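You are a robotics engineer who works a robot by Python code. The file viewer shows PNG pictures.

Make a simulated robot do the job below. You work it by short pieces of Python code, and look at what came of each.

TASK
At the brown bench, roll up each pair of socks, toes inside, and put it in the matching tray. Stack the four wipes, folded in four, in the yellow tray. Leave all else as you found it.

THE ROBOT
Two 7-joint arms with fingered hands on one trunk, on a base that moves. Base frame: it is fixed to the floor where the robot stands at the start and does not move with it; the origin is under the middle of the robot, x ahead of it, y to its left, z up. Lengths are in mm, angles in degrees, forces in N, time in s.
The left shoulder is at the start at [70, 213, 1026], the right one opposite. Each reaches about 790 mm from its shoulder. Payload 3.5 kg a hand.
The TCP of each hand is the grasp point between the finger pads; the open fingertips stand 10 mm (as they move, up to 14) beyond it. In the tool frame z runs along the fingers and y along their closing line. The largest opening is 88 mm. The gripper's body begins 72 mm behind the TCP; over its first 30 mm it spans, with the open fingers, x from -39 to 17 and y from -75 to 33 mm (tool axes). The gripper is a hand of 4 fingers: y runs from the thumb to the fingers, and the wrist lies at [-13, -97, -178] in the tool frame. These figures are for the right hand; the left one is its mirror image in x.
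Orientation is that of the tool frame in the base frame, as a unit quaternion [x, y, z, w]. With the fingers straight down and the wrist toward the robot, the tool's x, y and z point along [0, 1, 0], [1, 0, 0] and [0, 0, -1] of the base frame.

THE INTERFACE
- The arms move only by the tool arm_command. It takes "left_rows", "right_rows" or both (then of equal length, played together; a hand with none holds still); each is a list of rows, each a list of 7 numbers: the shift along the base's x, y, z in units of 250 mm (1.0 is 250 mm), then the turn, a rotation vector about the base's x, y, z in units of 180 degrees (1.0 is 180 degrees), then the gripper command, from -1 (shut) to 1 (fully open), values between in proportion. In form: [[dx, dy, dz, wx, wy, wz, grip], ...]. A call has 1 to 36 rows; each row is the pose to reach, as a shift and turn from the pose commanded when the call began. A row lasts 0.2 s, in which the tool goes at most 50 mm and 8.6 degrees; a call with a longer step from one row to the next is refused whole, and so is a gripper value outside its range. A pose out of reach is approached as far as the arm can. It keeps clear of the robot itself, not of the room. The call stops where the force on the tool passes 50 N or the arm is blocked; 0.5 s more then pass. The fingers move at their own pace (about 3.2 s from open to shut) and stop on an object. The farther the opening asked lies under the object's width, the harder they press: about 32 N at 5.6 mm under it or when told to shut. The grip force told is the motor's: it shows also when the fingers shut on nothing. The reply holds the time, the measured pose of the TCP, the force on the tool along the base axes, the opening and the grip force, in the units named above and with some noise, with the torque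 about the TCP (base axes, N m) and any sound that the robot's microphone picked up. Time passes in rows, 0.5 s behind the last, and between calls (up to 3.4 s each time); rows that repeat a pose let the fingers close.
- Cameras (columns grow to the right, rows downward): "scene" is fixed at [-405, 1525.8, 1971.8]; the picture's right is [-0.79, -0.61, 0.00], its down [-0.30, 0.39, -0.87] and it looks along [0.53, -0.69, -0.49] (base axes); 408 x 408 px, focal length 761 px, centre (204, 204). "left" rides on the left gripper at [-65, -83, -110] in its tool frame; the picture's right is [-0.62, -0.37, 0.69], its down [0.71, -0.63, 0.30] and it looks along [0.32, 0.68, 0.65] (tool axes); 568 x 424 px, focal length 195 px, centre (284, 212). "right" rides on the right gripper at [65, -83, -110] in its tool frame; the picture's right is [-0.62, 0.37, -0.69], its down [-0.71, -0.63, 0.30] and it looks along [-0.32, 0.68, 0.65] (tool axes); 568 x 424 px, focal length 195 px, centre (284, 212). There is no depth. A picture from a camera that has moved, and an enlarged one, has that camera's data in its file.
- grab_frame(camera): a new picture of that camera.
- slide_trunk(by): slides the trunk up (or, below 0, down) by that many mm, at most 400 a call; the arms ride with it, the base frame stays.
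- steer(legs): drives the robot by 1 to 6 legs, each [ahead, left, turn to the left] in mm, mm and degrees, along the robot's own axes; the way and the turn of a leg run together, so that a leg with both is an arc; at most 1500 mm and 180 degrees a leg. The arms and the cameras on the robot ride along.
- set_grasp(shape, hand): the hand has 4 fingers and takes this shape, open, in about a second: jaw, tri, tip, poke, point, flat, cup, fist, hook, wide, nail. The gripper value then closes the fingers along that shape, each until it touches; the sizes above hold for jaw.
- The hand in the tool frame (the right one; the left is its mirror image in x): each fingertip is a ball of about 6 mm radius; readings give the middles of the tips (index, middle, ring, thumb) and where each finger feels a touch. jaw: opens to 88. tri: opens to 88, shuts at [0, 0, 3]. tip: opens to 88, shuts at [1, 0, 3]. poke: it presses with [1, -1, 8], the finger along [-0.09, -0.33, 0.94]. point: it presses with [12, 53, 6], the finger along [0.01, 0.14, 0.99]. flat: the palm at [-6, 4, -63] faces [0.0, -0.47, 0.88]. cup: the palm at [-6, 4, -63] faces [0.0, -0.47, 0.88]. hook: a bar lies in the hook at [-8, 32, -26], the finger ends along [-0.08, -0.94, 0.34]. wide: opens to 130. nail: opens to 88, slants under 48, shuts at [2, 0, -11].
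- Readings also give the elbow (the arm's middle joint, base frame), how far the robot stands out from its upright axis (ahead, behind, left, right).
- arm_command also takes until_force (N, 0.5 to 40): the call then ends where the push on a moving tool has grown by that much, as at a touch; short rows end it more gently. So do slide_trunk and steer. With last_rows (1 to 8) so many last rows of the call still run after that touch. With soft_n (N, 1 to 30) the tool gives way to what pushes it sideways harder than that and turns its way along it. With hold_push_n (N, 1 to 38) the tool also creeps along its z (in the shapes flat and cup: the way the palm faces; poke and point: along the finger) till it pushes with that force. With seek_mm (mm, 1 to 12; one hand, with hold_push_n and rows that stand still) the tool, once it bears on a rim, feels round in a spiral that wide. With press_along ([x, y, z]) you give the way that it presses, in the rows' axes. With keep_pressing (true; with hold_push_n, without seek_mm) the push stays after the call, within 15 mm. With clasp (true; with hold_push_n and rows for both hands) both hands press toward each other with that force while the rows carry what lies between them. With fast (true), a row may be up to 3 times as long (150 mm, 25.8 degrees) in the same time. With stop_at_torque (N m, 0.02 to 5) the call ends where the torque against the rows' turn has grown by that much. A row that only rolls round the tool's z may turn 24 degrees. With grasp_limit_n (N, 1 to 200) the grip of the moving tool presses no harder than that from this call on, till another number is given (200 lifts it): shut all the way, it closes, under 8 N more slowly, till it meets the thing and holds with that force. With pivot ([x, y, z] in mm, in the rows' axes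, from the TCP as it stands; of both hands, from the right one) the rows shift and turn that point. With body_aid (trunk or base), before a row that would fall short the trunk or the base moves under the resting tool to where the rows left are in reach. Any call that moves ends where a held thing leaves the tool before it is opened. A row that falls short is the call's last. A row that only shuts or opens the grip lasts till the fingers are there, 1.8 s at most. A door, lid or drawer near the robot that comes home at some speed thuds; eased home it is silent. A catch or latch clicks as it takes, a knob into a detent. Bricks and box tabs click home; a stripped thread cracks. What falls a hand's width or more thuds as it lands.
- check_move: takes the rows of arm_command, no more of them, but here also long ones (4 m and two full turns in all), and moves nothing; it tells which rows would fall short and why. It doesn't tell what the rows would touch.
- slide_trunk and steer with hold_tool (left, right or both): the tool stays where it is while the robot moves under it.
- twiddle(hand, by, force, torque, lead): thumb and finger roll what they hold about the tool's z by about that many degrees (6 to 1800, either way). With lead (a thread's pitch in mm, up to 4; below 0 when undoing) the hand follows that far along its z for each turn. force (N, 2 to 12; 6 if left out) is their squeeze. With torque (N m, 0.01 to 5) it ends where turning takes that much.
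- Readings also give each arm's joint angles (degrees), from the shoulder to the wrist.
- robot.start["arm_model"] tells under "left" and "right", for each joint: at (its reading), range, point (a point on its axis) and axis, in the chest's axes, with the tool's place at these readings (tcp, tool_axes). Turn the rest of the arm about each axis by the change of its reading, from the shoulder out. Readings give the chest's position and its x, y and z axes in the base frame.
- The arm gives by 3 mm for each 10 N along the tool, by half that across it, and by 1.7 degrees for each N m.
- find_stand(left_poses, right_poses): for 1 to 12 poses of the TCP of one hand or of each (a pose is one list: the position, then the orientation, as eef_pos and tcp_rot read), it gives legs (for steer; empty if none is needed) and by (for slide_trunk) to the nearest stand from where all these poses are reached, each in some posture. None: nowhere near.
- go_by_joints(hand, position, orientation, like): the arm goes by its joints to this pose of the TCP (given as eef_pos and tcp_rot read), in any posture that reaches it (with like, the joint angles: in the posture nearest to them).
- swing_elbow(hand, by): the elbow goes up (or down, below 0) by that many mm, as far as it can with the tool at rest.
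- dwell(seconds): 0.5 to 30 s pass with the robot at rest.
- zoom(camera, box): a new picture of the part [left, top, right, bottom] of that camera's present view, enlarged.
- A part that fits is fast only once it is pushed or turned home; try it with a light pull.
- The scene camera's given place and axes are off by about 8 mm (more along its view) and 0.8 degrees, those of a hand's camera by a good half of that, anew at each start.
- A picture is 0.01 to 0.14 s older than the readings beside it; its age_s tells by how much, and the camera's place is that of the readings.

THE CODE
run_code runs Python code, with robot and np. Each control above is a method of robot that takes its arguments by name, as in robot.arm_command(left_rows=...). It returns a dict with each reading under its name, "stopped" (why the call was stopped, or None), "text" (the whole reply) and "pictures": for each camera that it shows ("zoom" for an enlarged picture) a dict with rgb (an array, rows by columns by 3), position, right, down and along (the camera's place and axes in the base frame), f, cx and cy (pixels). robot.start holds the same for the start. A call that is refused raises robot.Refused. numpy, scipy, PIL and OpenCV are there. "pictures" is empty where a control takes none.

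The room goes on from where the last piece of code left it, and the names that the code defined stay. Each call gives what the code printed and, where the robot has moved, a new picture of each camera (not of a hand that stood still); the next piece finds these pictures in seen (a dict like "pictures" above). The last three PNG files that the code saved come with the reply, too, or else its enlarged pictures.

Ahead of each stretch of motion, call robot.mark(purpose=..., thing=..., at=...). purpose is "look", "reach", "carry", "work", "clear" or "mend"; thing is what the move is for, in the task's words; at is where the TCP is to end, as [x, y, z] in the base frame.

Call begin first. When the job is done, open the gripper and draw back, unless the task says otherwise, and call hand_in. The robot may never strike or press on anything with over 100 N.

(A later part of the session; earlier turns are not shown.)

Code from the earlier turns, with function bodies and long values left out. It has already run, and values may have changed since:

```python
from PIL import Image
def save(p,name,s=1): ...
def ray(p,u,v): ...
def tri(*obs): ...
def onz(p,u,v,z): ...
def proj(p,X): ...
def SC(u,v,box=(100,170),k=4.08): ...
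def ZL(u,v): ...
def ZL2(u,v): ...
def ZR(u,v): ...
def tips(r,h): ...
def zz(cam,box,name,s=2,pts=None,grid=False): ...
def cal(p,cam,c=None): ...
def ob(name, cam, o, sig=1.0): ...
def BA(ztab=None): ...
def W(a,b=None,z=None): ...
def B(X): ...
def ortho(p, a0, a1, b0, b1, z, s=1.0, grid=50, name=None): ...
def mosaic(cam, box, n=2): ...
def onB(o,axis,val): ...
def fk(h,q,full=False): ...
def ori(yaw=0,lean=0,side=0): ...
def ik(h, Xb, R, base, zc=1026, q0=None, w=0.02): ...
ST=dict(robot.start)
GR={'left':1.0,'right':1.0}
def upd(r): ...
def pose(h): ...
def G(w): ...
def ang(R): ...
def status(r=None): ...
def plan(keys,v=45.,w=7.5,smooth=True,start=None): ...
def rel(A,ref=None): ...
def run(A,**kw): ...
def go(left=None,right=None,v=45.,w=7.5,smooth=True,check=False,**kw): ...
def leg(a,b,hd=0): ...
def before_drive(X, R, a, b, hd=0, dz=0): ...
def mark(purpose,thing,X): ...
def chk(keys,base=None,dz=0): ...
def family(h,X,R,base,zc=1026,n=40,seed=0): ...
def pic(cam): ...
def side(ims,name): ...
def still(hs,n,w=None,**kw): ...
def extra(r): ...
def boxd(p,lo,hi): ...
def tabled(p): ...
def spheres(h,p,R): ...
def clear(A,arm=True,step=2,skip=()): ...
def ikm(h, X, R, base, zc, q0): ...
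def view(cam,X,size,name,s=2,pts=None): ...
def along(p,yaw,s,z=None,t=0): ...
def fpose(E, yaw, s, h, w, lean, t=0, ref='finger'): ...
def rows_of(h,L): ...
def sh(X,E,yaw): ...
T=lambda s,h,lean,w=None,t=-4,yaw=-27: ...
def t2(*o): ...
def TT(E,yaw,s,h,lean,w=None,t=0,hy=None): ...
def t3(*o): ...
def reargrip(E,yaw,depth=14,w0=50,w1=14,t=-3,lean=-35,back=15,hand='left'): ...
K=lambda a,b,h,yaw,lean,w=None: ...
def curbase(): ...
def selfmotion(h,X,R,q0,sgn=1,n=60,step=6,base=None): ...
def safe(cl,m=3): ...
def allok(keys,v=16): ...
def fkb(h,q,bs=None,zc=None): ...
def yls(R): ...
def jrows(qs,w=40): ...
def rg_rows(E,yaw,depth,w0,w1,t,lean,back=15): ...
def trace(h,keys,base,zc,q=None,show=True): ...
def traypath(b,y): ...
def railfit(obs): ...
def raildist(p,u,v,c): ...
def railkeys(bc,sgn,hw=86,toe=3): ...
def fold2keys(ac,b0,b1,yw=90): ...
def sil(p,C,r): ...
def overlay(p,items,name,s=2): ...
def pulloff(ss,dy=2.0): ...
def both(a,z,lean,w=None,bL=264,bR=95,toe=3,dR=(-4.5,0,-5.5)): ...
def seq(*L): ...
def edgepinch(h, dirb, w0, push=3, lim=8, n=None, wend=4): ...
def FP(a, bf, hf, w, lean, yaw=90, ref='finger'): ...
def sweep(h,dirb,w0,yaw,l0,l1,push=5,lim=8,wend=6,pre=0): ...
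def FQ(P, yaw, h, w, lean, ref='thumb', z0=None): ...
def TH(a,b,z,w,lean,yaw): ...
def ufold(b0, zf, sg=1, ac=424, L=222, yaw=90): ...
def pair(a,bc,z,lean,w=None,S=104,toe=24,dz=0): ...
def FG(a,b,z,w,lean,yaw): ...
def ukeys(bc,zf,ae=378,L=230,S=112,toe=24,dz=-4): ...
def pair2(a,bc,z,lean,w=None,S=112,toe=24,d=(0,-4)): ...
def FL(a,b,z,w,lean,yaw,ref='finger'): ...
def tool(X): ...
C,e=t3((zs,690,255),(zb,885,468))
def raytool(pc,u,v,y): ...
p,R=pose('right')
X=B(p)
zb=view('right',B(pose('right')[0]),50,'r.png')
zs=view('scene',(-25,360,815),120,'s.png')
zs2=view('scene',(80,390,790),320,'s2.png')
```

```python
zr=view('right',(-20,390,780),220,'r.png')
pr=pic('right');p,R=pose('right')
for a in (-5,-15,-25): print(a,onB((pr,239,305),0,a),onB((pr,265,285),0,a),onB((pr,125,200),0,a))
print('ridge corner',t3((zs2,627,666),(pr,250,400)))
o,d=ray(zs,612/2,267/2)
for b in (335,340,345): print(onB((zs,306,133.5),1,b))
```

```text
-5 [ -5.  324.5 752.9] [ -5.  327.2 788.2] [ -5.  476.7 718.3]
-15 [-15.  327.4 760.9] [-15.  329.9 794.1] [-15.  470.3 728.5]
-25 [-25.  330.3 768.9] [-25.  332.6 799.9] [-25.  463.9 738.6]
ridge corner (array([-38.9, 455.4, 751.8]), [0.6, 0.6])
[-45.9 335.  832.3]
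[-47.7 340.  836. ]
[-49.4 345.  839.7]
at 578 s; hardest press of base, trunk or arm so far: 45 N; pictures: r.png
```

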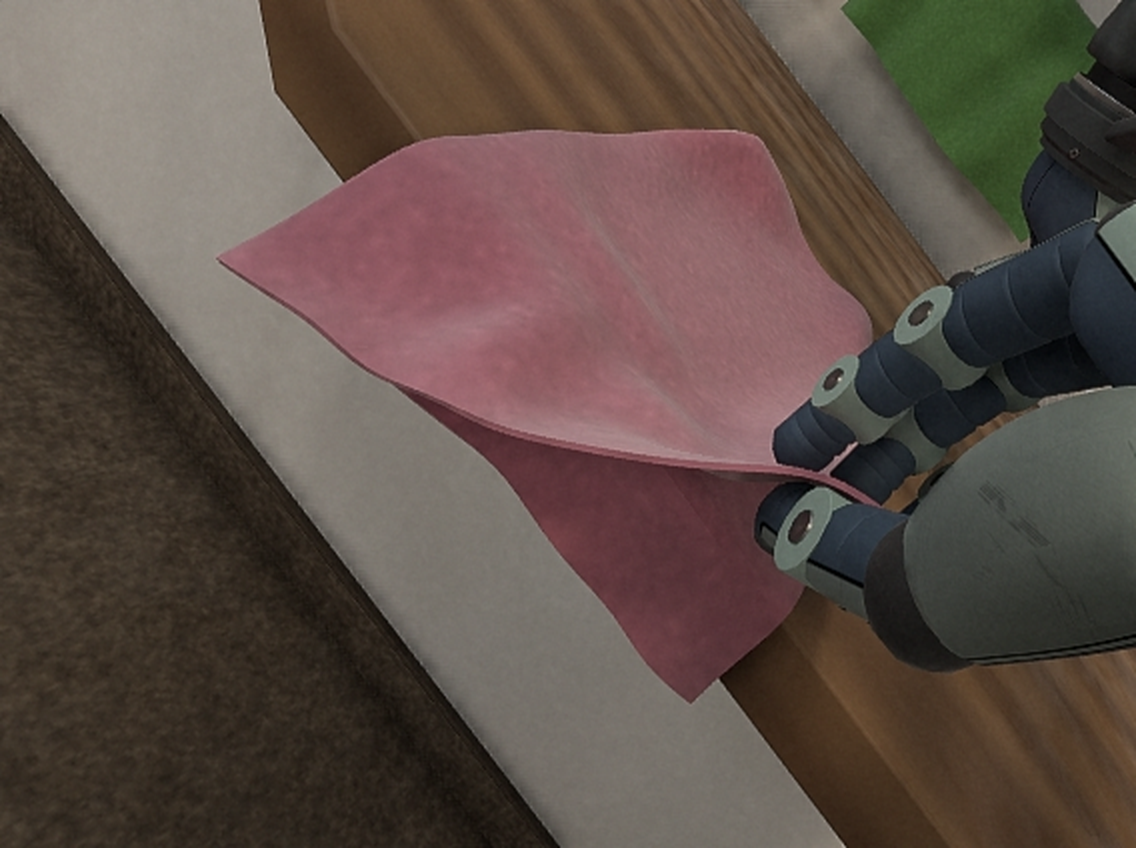

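```python
ks=[FG(-12,346,812,0,-22,18),FG(4,340,797,0,-15,17),FG(4,340,793,0,-14,17)]
ks=[(k[0],k[1],0) for k in ks]
if allok({'right':ks},v=10) or True:
    mark('mend','pink wipe',ks[-1][0])
    r=go(right=ks,v=10,grasp_limit_n=6)
    r=run(rows_of('right',[FG(4,340,z,0,-14,17) for z in (791.5,790,788.8,787.6,786.5,785.5)]),until_force=2.5);status();print(B(tips(ST,'right')).round(1))
    zb=view('right',(-10,350,780),110,'r.png');zs2=view('scene',(80,390,790),320,'s2.png')
```

```text
STOP: stopped in row 6 (right hand): the force on the tool changed by as much as was asked; the commanded pose now lies on the row's line, as far along as the tool got
left [166.1 340.2 797. ] yaw/lean/side [-60.1  15.    0.4] w 4.3 gf 0.1 F [-1.4, -0.9, 3.4] q [87, -15, 37, 23, 29, -44, -76] elbow [-103.1  482.8 1096.2]
right [ -2.5 338.5 790. ] yaw/lean/side [ 16.9 -13.9   0. ] w 5.0 gf 5.6 F [0.3, 2.1, 2.6] q [50, 36, 97, 120, 17, 70, -90] elbow [-187.6    1.2  971.1]
t 581.8 base [-456.1  366.6] -0.4 chest z 1131.4 stopped stopped in row 6 (right hand): the force on the tool changed by as much as was asked; the commanded pose now lies on the row's line, as far along as the tool got
[[  2.7 346.2 789.3]
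 [  8.8 331.8 789.2]
 [  8.4 317.2 790.7]
 [ -6.  336.9 787.5]]
at 583 s; hardest press of base, trunk or arm so far: 45 N; pictures: scene, right, r.png, s2.png
```

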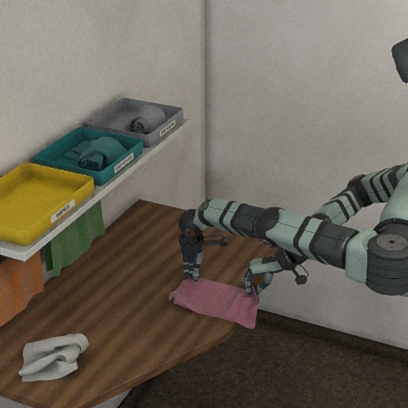

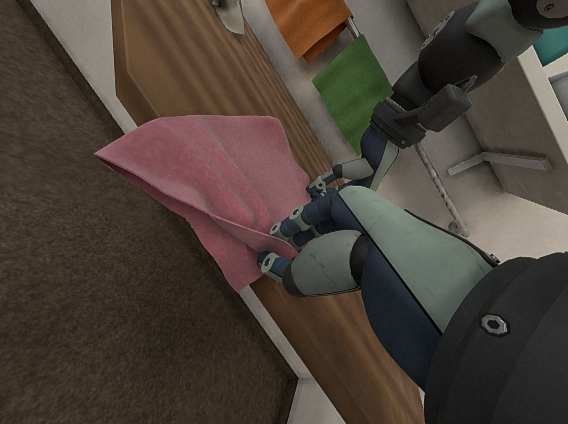

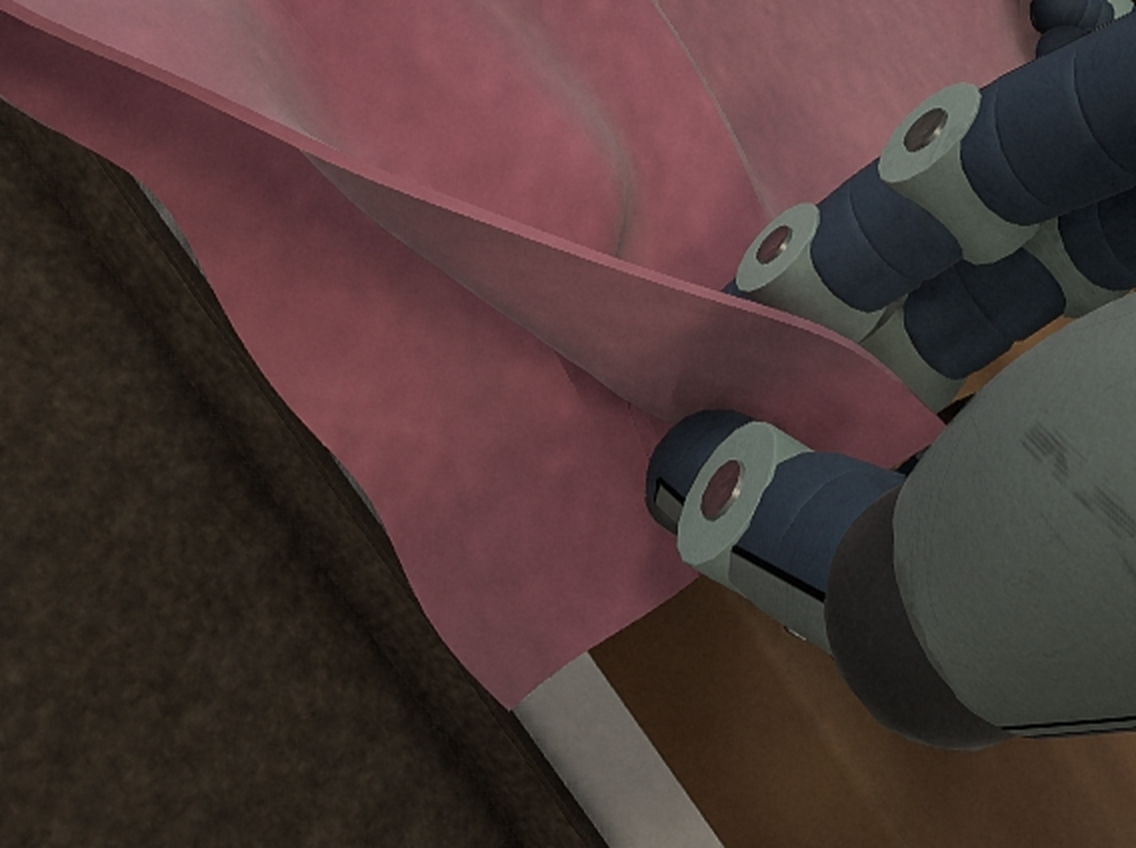

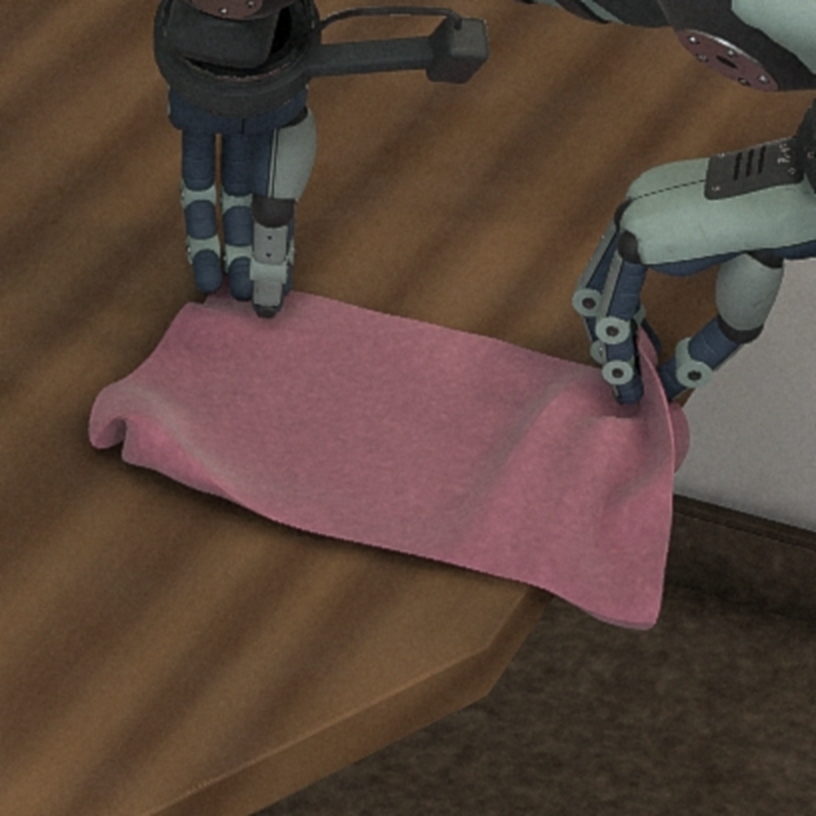

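```python
pL,RL=pose('left');XL=B(pL);print(XL)
mark('mend','pink wipe',(XL[0]+18,XL[1]+6,XL[2]))
r=run({'left':[(W((XL[0]+d,XL[1]+d/3,795.6)),RL,GR['left']) for d in (4,9,14,18)]});status()
zl=view('left',(170,380,785),220,'l.png');zs2=view('scene',(80,390,790),320,'s2.png')
```

```text
[166.1 340.2 797. ]
left [179.9 343.7 796. ] yaw/lean/side [-59.9  14.9   0.4] w 5.0 gf 0.1 F [-1.7, -1.5, 4.0] q [82, -17, 14, 13, 0, -54, -48] elbow [-107.8  485.8 1066. ]
right [ -2.2 337.7 790. ] yaw/lean/side [ 16.9 -13.9  -0.1] w 5.0 gf 6.3 F [1.3, 1.8, 1.6] q [51, 36, 96, 120, 18, 70, -88] elbow [-1.854e+02  6.000e-01  9.732e+02]
t 583.7 base [-456.   366.5] -0.5 chest z 1131.0 stopped None
at 584 s; hardest press of base, trunk or arm so far: 45 N; pictures: scene, left, l.png, s2.png
```

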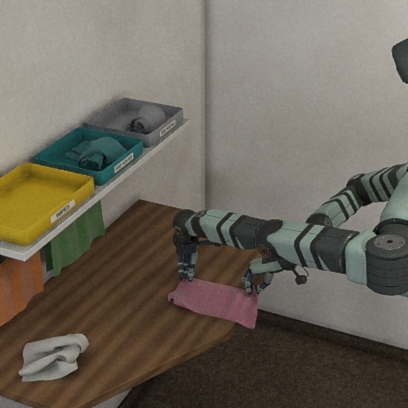

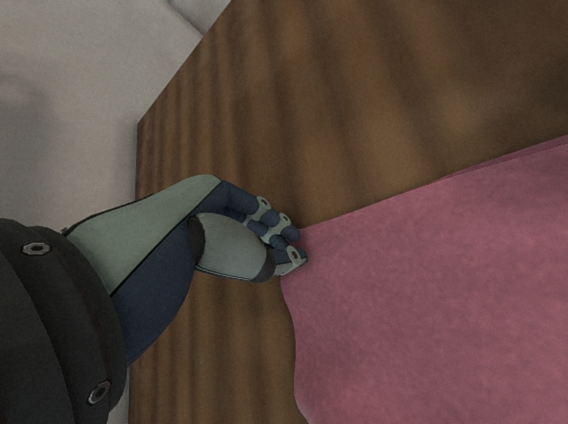

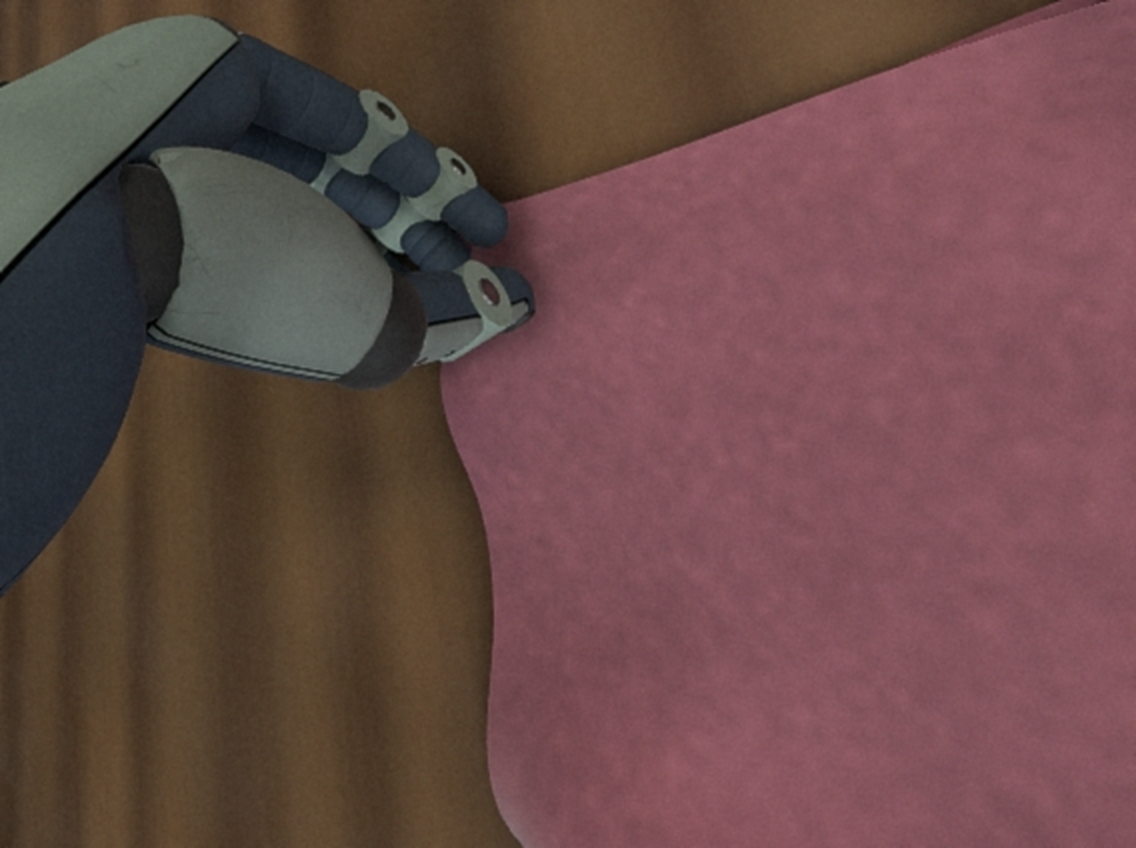

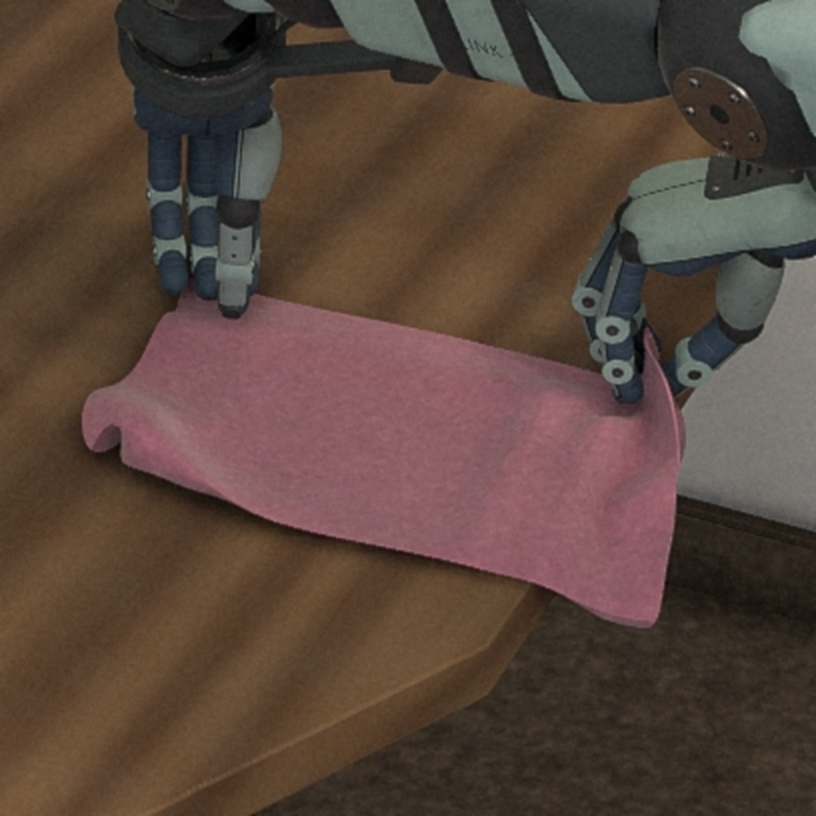

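```python
ks=[((174,348,812),ori(-58,12),8),((160,420,850),ori(-40,0),20)]
if allok({'left':ks},v=20):
    mark('mend','pink wipe',ks[-1][0])
    r=go(left=ks,v=[12,28]);status()
    pl=pic('left');Image.fromarray(pl['rgb']).resize((1136,848),Image.BICUBIC).save('l.png')
    zl=view('left',(190,440,790),130,'l2.png');zs2=view('scene',(80,390,790),320,'s2.png')
```

```text
left [160.1 420.8 848.1] yaw/lean/side [-39.8  -0.1   0.1] w 18.7 gf 0.0 F [-0.4, -0.9, 0.1] q [115, 4, 21, 80, -2, -7, -39] elbow [-102.6  590.8 1230. ]
right [ -2.1 338.7 789.9] yaw/lean/side [ 16.9 -13.8  -0.1] w 5.0 gf 6.8 F [0.6, 1.8, 2.2] q [51, 36, 96, 120, 18, 70, -88] elbow [-185.3    1.7  972.8]
t 585.9 base [-456.1  366.6] -0.4 chest z 1130.7 stopped None
at 586 s; hardest press of base, trunk or arm so far: 45 N; pictures: scene, left, l.png, l2.png, s2.png
```

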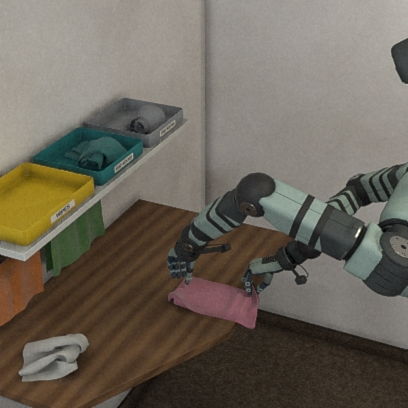

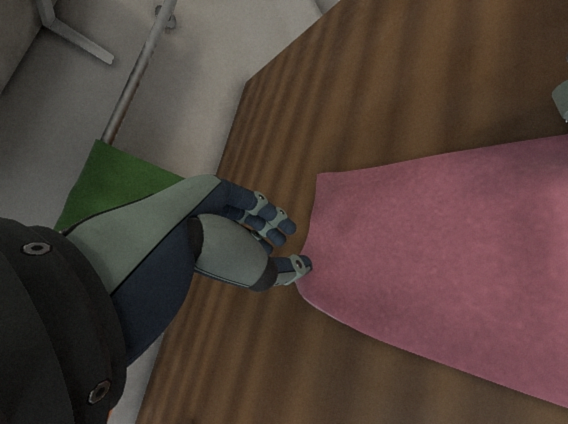

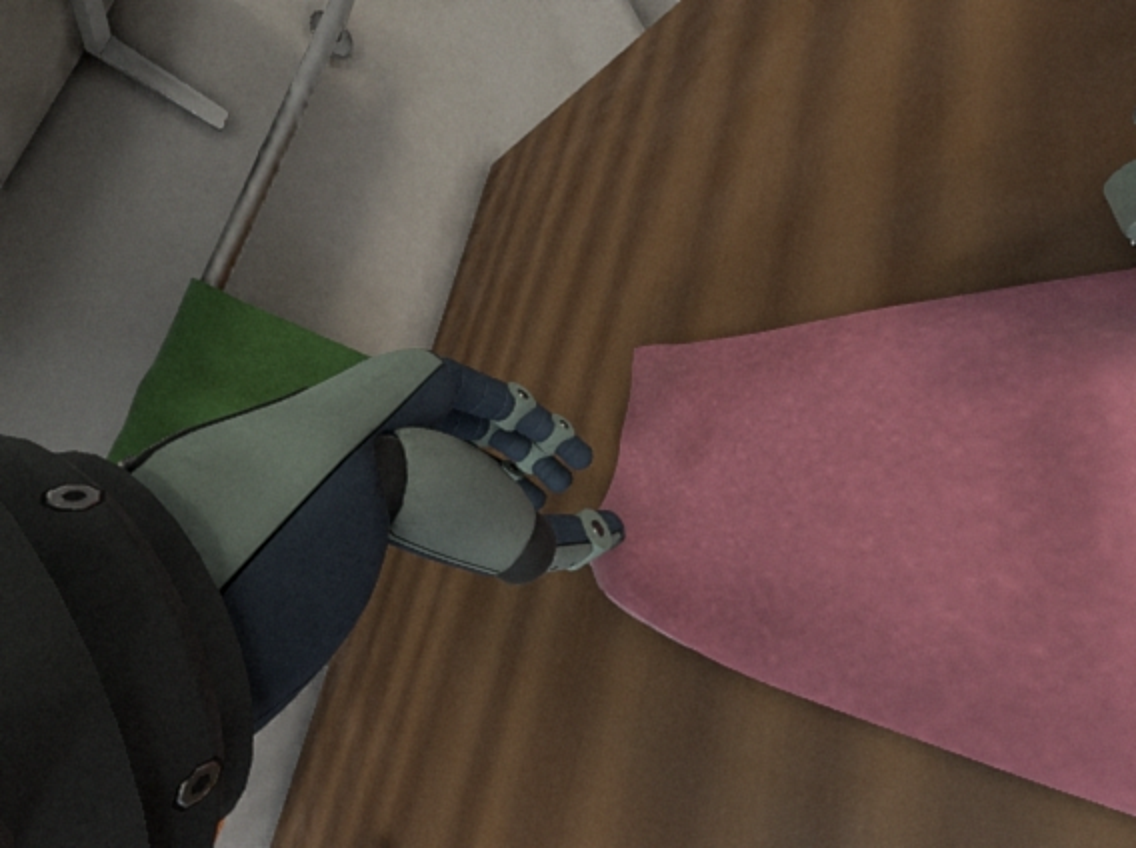

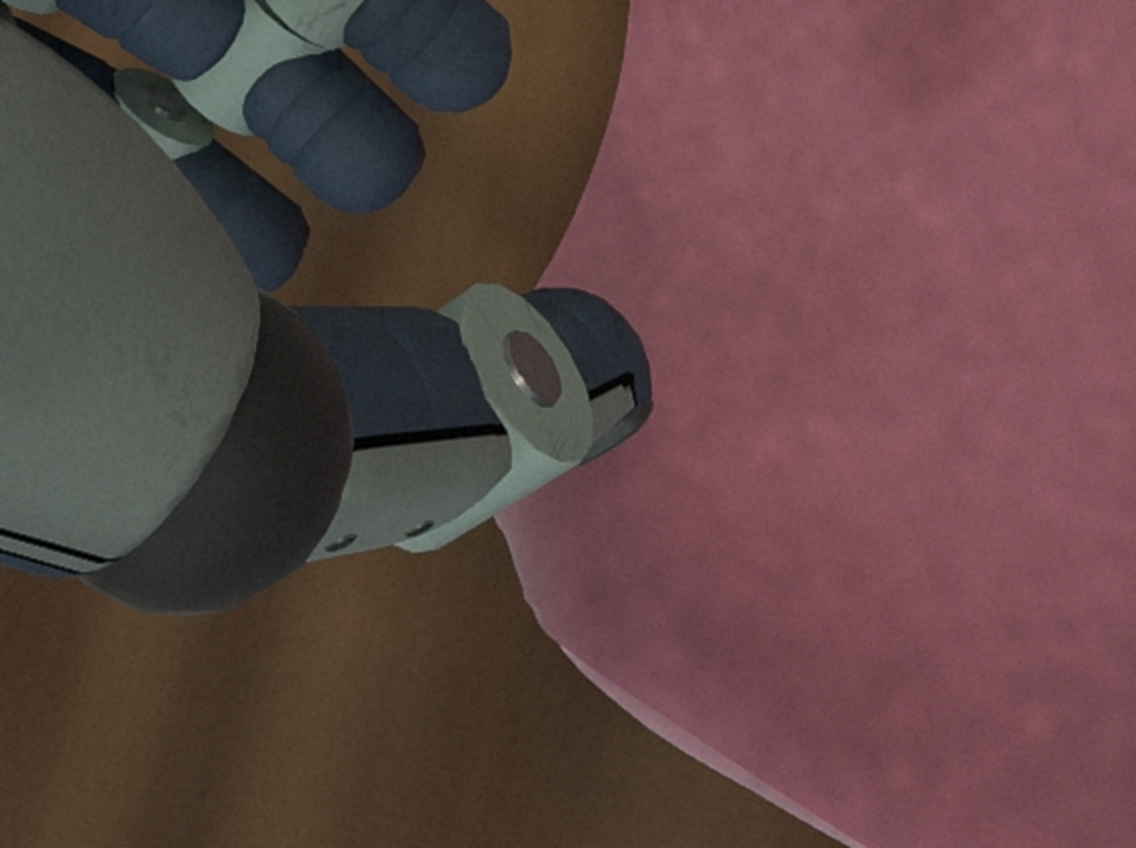

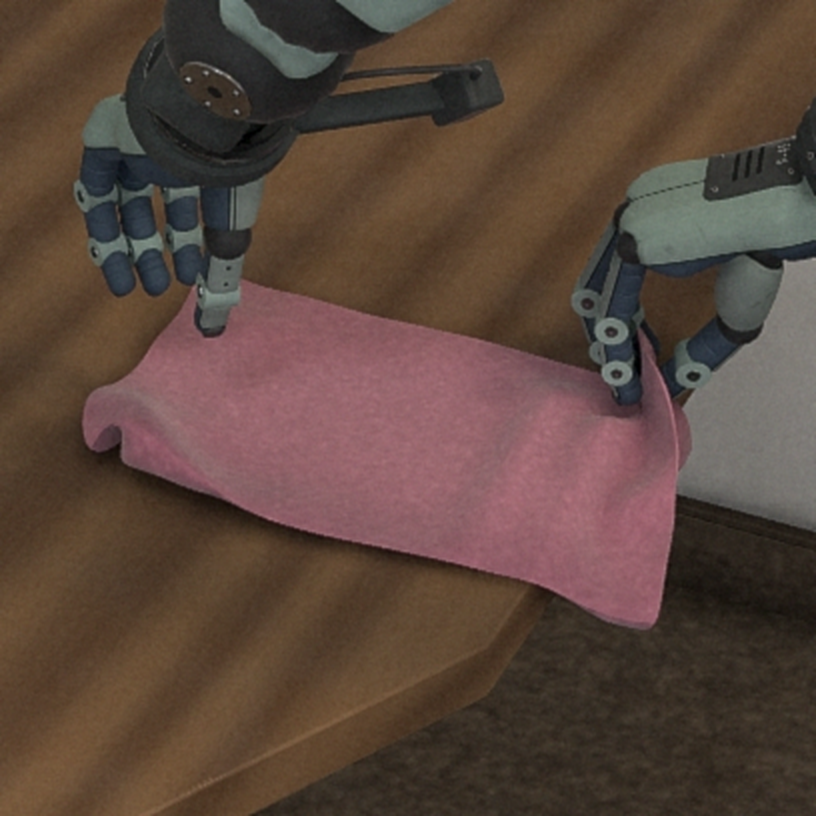

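```python
pr=pic('right')
print(t3((zs2,655,628),(pr,190,306)))
kr=[FG(4.5,340,788.3,20,-14,17),FG(4.5,340,788.3,42,-16,17),FG(4.5,340,789,56,-22,17),FG(4,341,800,66,-36,17),FG(10,343,801,72,-46,17)]
kl=[((110,440,856),ori(-34,-6),26),((40,455,858),ori(-28,-16),34),((-30,462,845),ori(-24,-28),44),TH(-85,470,775,54,-36,-22),TH(-62,460,745,56,-42,-22)]
if allok({'left':kl,'right':kr},v=25):
    mark('reach','pink wipe',kr[-1][0])
    A=plan({'left':kl,'right':kr},v=[14,18,22,22,14],w=4)
    r=run(A);status();print(B(tips(ST,'right')).round(1),B(tips(ST,'left')).round(1))
    zl=view('left',(-10,390,770),200,'l.png');zr=view('right',(-10,380,770),200,'r.png');zs2=view('scene',(80,390,790),320,'s2.png')
```

```text
(array([-47.1, 446.6, 765.4]), [0.4, 0.4])
left [-41.2 451.3 770.7] yaw/lean/side [-21.9 -41.8  -0.1] w 56.5 gf 0.0 F [-0.1, -0.6, -0.1] q [41, 42, 59, 117, -77, 27, -150] elbow [-235.4  758.7  944.9]
right [-19.6 334.  772.5] yaw/lean/side [ 17.3 -46.3  -0.2] w 71.6 gf 0.1 F [0.9, 2.7, 1.1] q [90, -16, 11, 114, 2, 107, -10] elbow [-100.6  237.6 1101.1]
t 592.3 base [-456.   366.5] -0.4 chest z 1131.7 stopped None
[[  8.3 348.  800.9]
 [ 12.7 334.7 801.7]
 [ 15.3 320.7 802.4]
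 [-45.9 327.1 738.4]] [[-17.1 436.2 790. ]
 [-12.9 450.9 790.1]
 [ -9.3 462.5 793.5]
 [-62.8 460.2 746.6]]
at 592 s; hardest press of base, trunk or arm so far: 45 N; pictures: scene, right, left, l.png, r.png, s2.png
```

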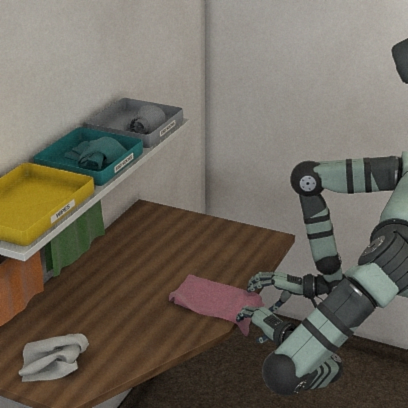

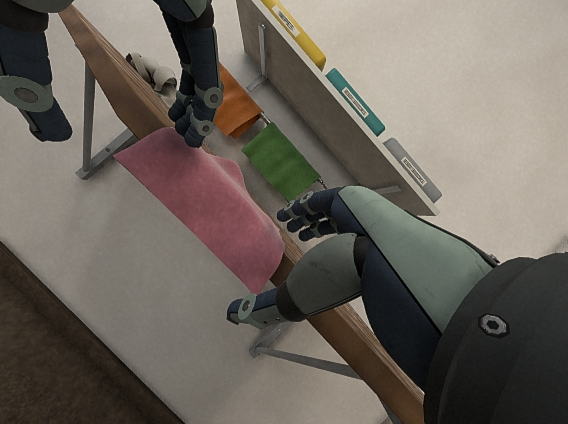

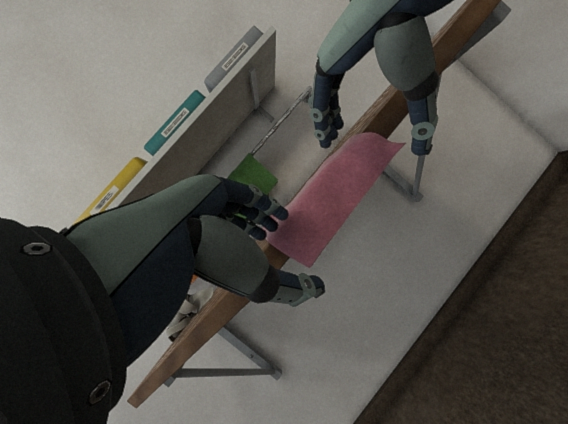

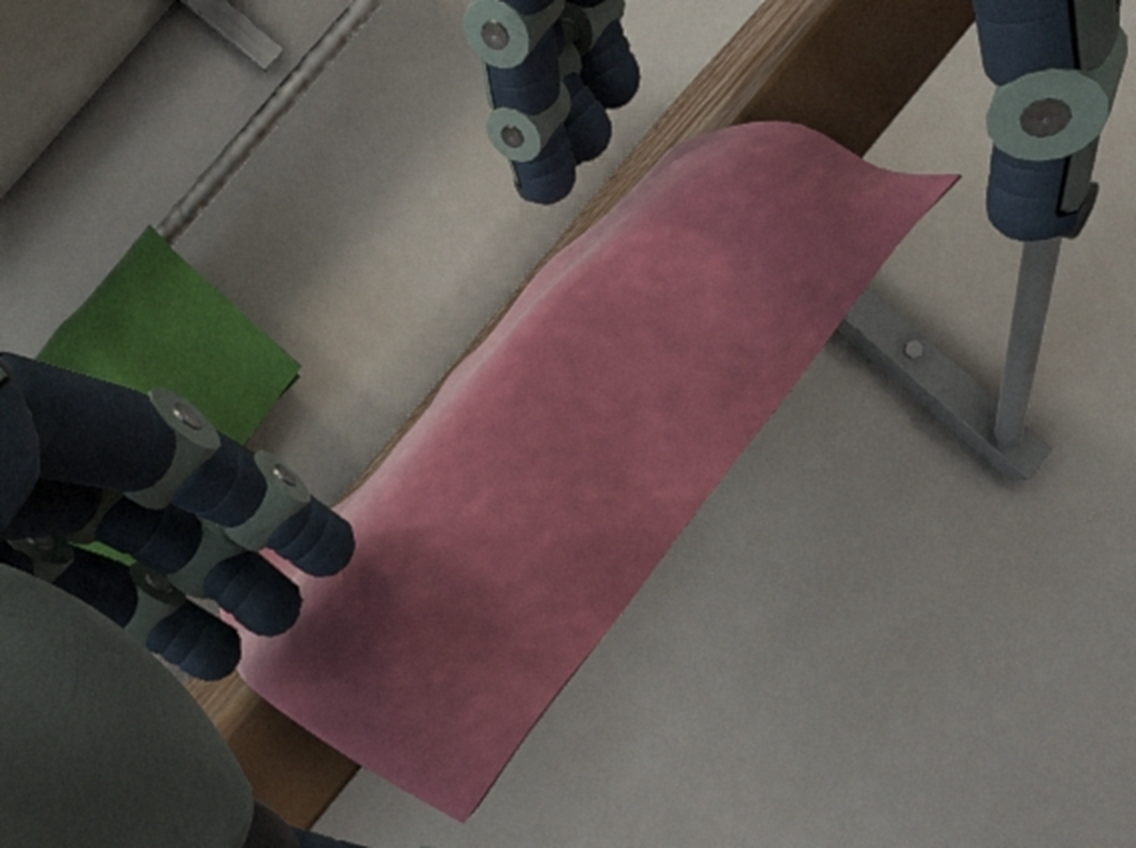

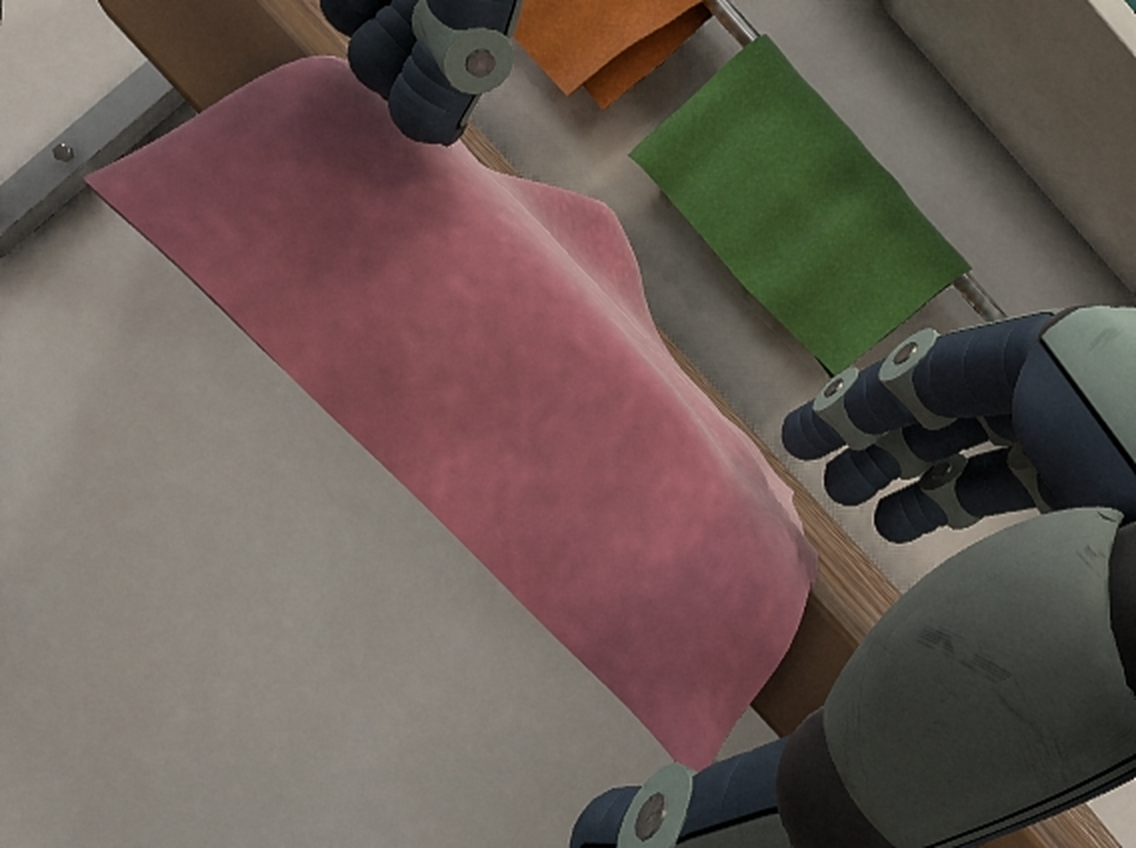

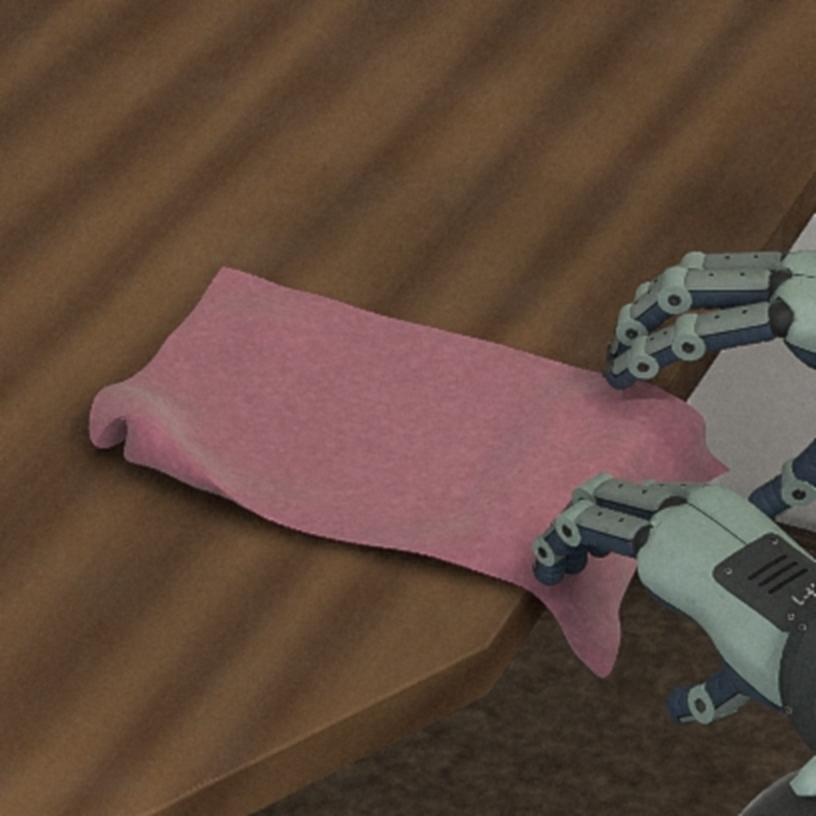

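```python
print('B corner',t3((zl,960,176),(zr,697,790),(zs2,727,470)),t3((zl,960,176),(zs2,727,470)))
print('ridge',t3((zl,465,822),(zr,85,180),(zs2,605,677)))
print('far',onB((zs2,111.5,133.5),2,782))
zl2=view('left',(-15,330,765),70,'l.png');zr2=view('right',(-15,330,765),80,'r.png');zs3=view('scene',(-15,340,770),90,'s.png')
```

```text
B corner (array([-28.1, 319.8, 748.7]), [0.9, 0.3, 1.1]) (array([-28.4, 320.5, 749. ]), [1.0, 1.0])
ridge (array([-30.1, 455.6, 744.2]), [1.6, 1.0, 1.0])
far [196.3 321.5 782. ]
at 592 s; hardest press of base, trunk or arm so far: 45 N; pictures: l.png, r.png, s.png
```

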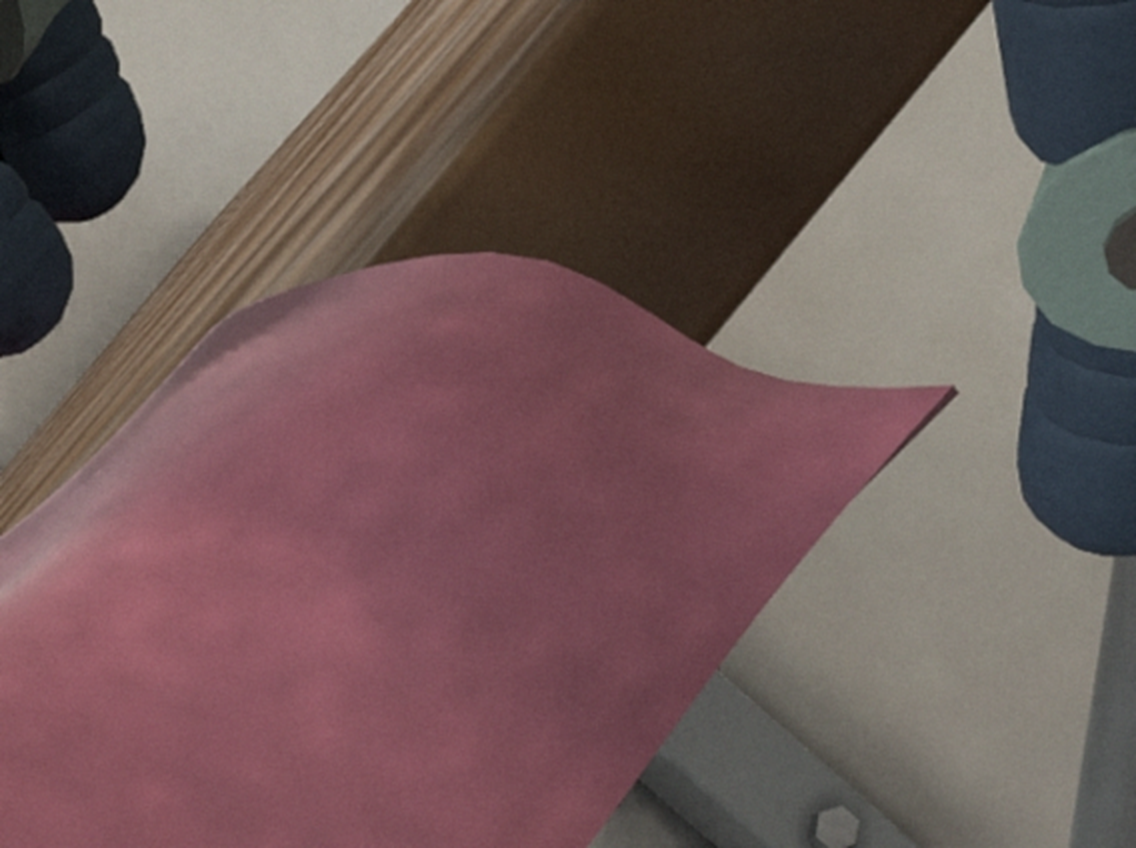

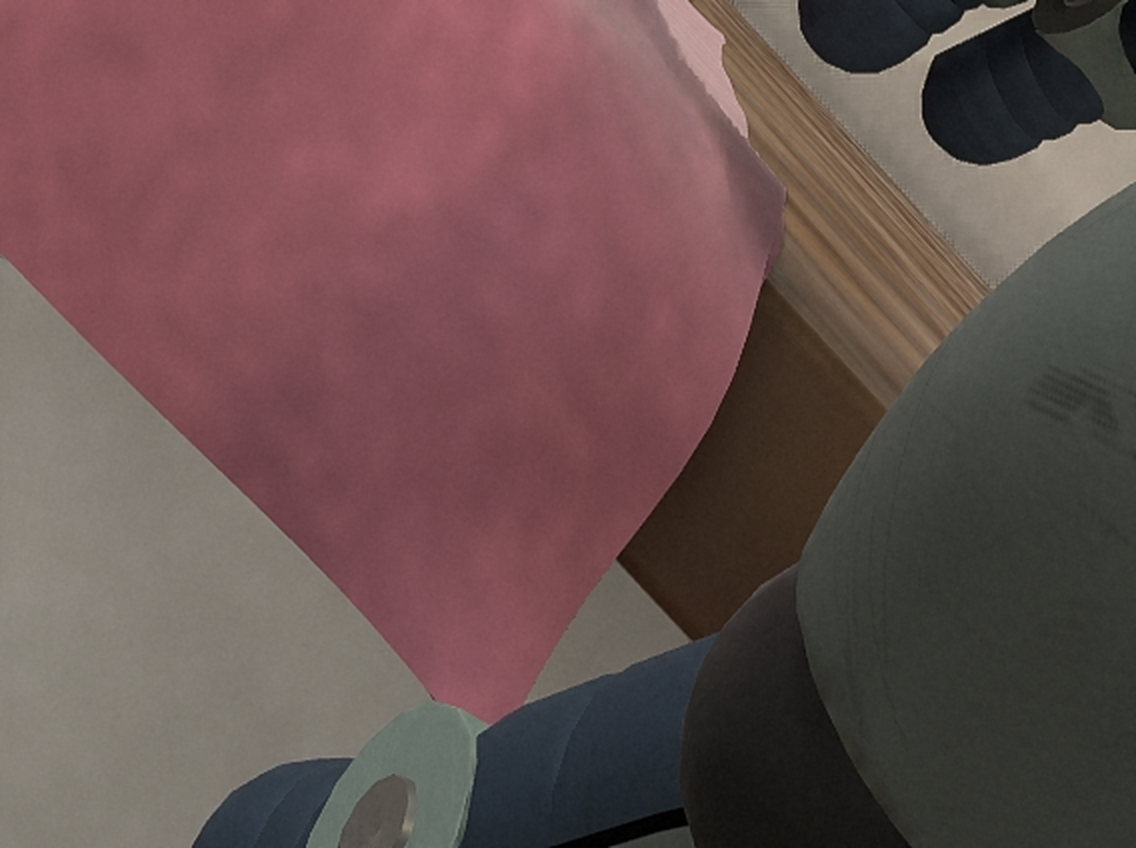

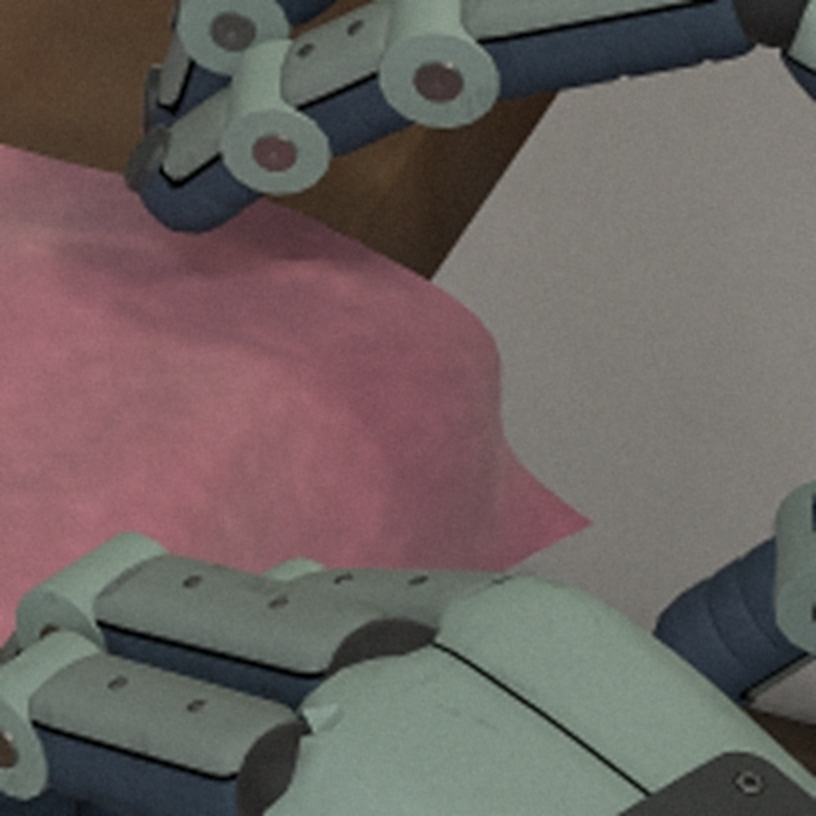

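```python
kr=[TH(-36,330,727,78,-45,17),TH(-9,336,726,80,-45,17),TH(-12,336,740,70,-45,17),TH(-18,336,755,56,-45,17)]
kl=[TH(-48,450,728,72,-45,-20),TH(-11,442,723,84,-47,-20),TH(-14,442,738,72,-47,-20),TH(-21,442,755,56,-47,-20)]
A=plan({'left':kl,'right':kr},v=9,w=4)
print(min(B(p+R.apply([0,(g+1)*22+6.3,3]))[2] for p,R,g in A['left']),min(B(p+R.apply([0,(g+1)*22+6.3,3]))[2] for p,R,g in A['right']))
print([np.round(B(p+R.apply([0,(g+1)*22+6.3,3]))).tolist() for p,R,g in A['left']])
print(allok({'left':kl,'right':kr},v=9))
```

```text
787.0 791.1
[[-8.0, 436.0, 789.0], [0.0, 432.0, 787.0], [10.0, 429.0, 788.0], [19.0, 426.0, 789.0], [28.0, 424.0, 790.0], [37.0, 422.0, 791.0], [46.0, 420.0, 792.0], [48.0, 420.0, 795.0], [41.0, 422.0, 800.0], [32.0, 424.0, 803.0], [23.0, 426.0, 805.0]]
True
at 592 s; hardest press of base, trunk or arm so far: 45 N; pictures: scene
```

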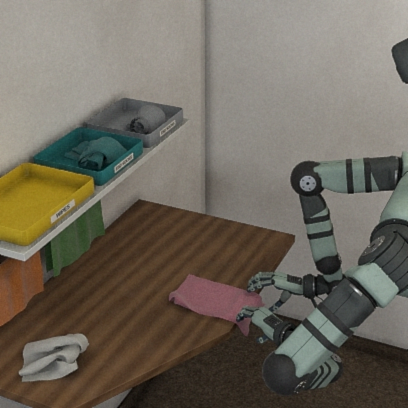

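```python
kr=[TH(-46,328,733,82,-46,17),TH(-32,331,727,86,-47,17),TH(-9,336,726,86,-47,17),TH(-12,336,740,72,-47,17),TH(-18,336,755,58,-46,17)]
kl=[TH(-64,458,738,72,-50,-21),TH(-44,450,725,84,-55,-20),TH(-11,442,723,84,-55,-20),TH(-14,442,738,70,-53,-20),TH(-21,442,755,56,-50,-20)]
A=plan({'left':kl,'right':kr},v=9,w=4)
for h in A: print([np.round(B(p+R.apply([0,(g+1)*22+6.3,3])))[[0,2]].tolist() for p,R,g in A[h]])
if allok({'left':kl,'right':kr},v=9):
    mark('reach','pink wipe',kr[-1][0])
    r=run(A);status();print(B(tips(ST,'right')).round(1),B(tips(ST,'left')).round(1))
    zl=view('left',(-20,390,770),190,'l.png');zr=view('right',(-20,370,770),170,'r.png');zs2=view('scene',(80,390,790),320,'s2.png')
```

```text
[[-14.0, 797.0], [-13.0, 802.0], [-7.0, 804.0], [1.0, 804.0], [9.0, 804.0], [18.0, 803.0], [26.0, 803.0], [35.0, 802.0], [41.0, 802.0], [35.0, 803.0], [28.0, 805.0], [20.0, 808.0]]
[[13.0, 801.0], [16.0, 801.0], [22.0, 800.0], [28.0, 799.0], [33.0, 799.0], [39.0, 799.0], [45.0, 798.0], [51.0, 798.0], [55.0, 798.0], [46.0, 801.0], [37.0, 804.0], [29.0, 806.0]]
left [ -2.2 434.8 783.3] yaw/lean/side [-20.4 -50.6   0.2] w 59.6 gf 0.1 F [-0.3, -0.5, -0.5] q [30, 39, 78, 109, -69, 18, -150] elbow [-260.5  744.   915. ]
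right [  3.1 342.7 782.6] yaw/lean/side [ 16.8 -45.7   0.4] w 63.0 gf 0.1 F [0.7, 2.7, 0.8] q [93, -15, 13, 112, 2, 102, -10] elbow [ -98.5  234.2 1119. ]
t 595.2 base [-456.   366.5] -0.4 chest z 1130.7 stopped None
[[ 34.  357.1 811.3]
 [ 32.3 342.4 807.1]
 [ 34.7 328.4 809.7]
 [-18.9 336.  755.7]] [[ 19.2 421.5 806.6]
 [ 23.7 434.5 807.9]
 [ 27.3 447.7 809.4]
 [-21.8 442.  753.6]]
at 595 s; hardest press of base, trunk or arm so far: 45 N; pictures: scene, right, left, l.png, r.png, s2.png
```

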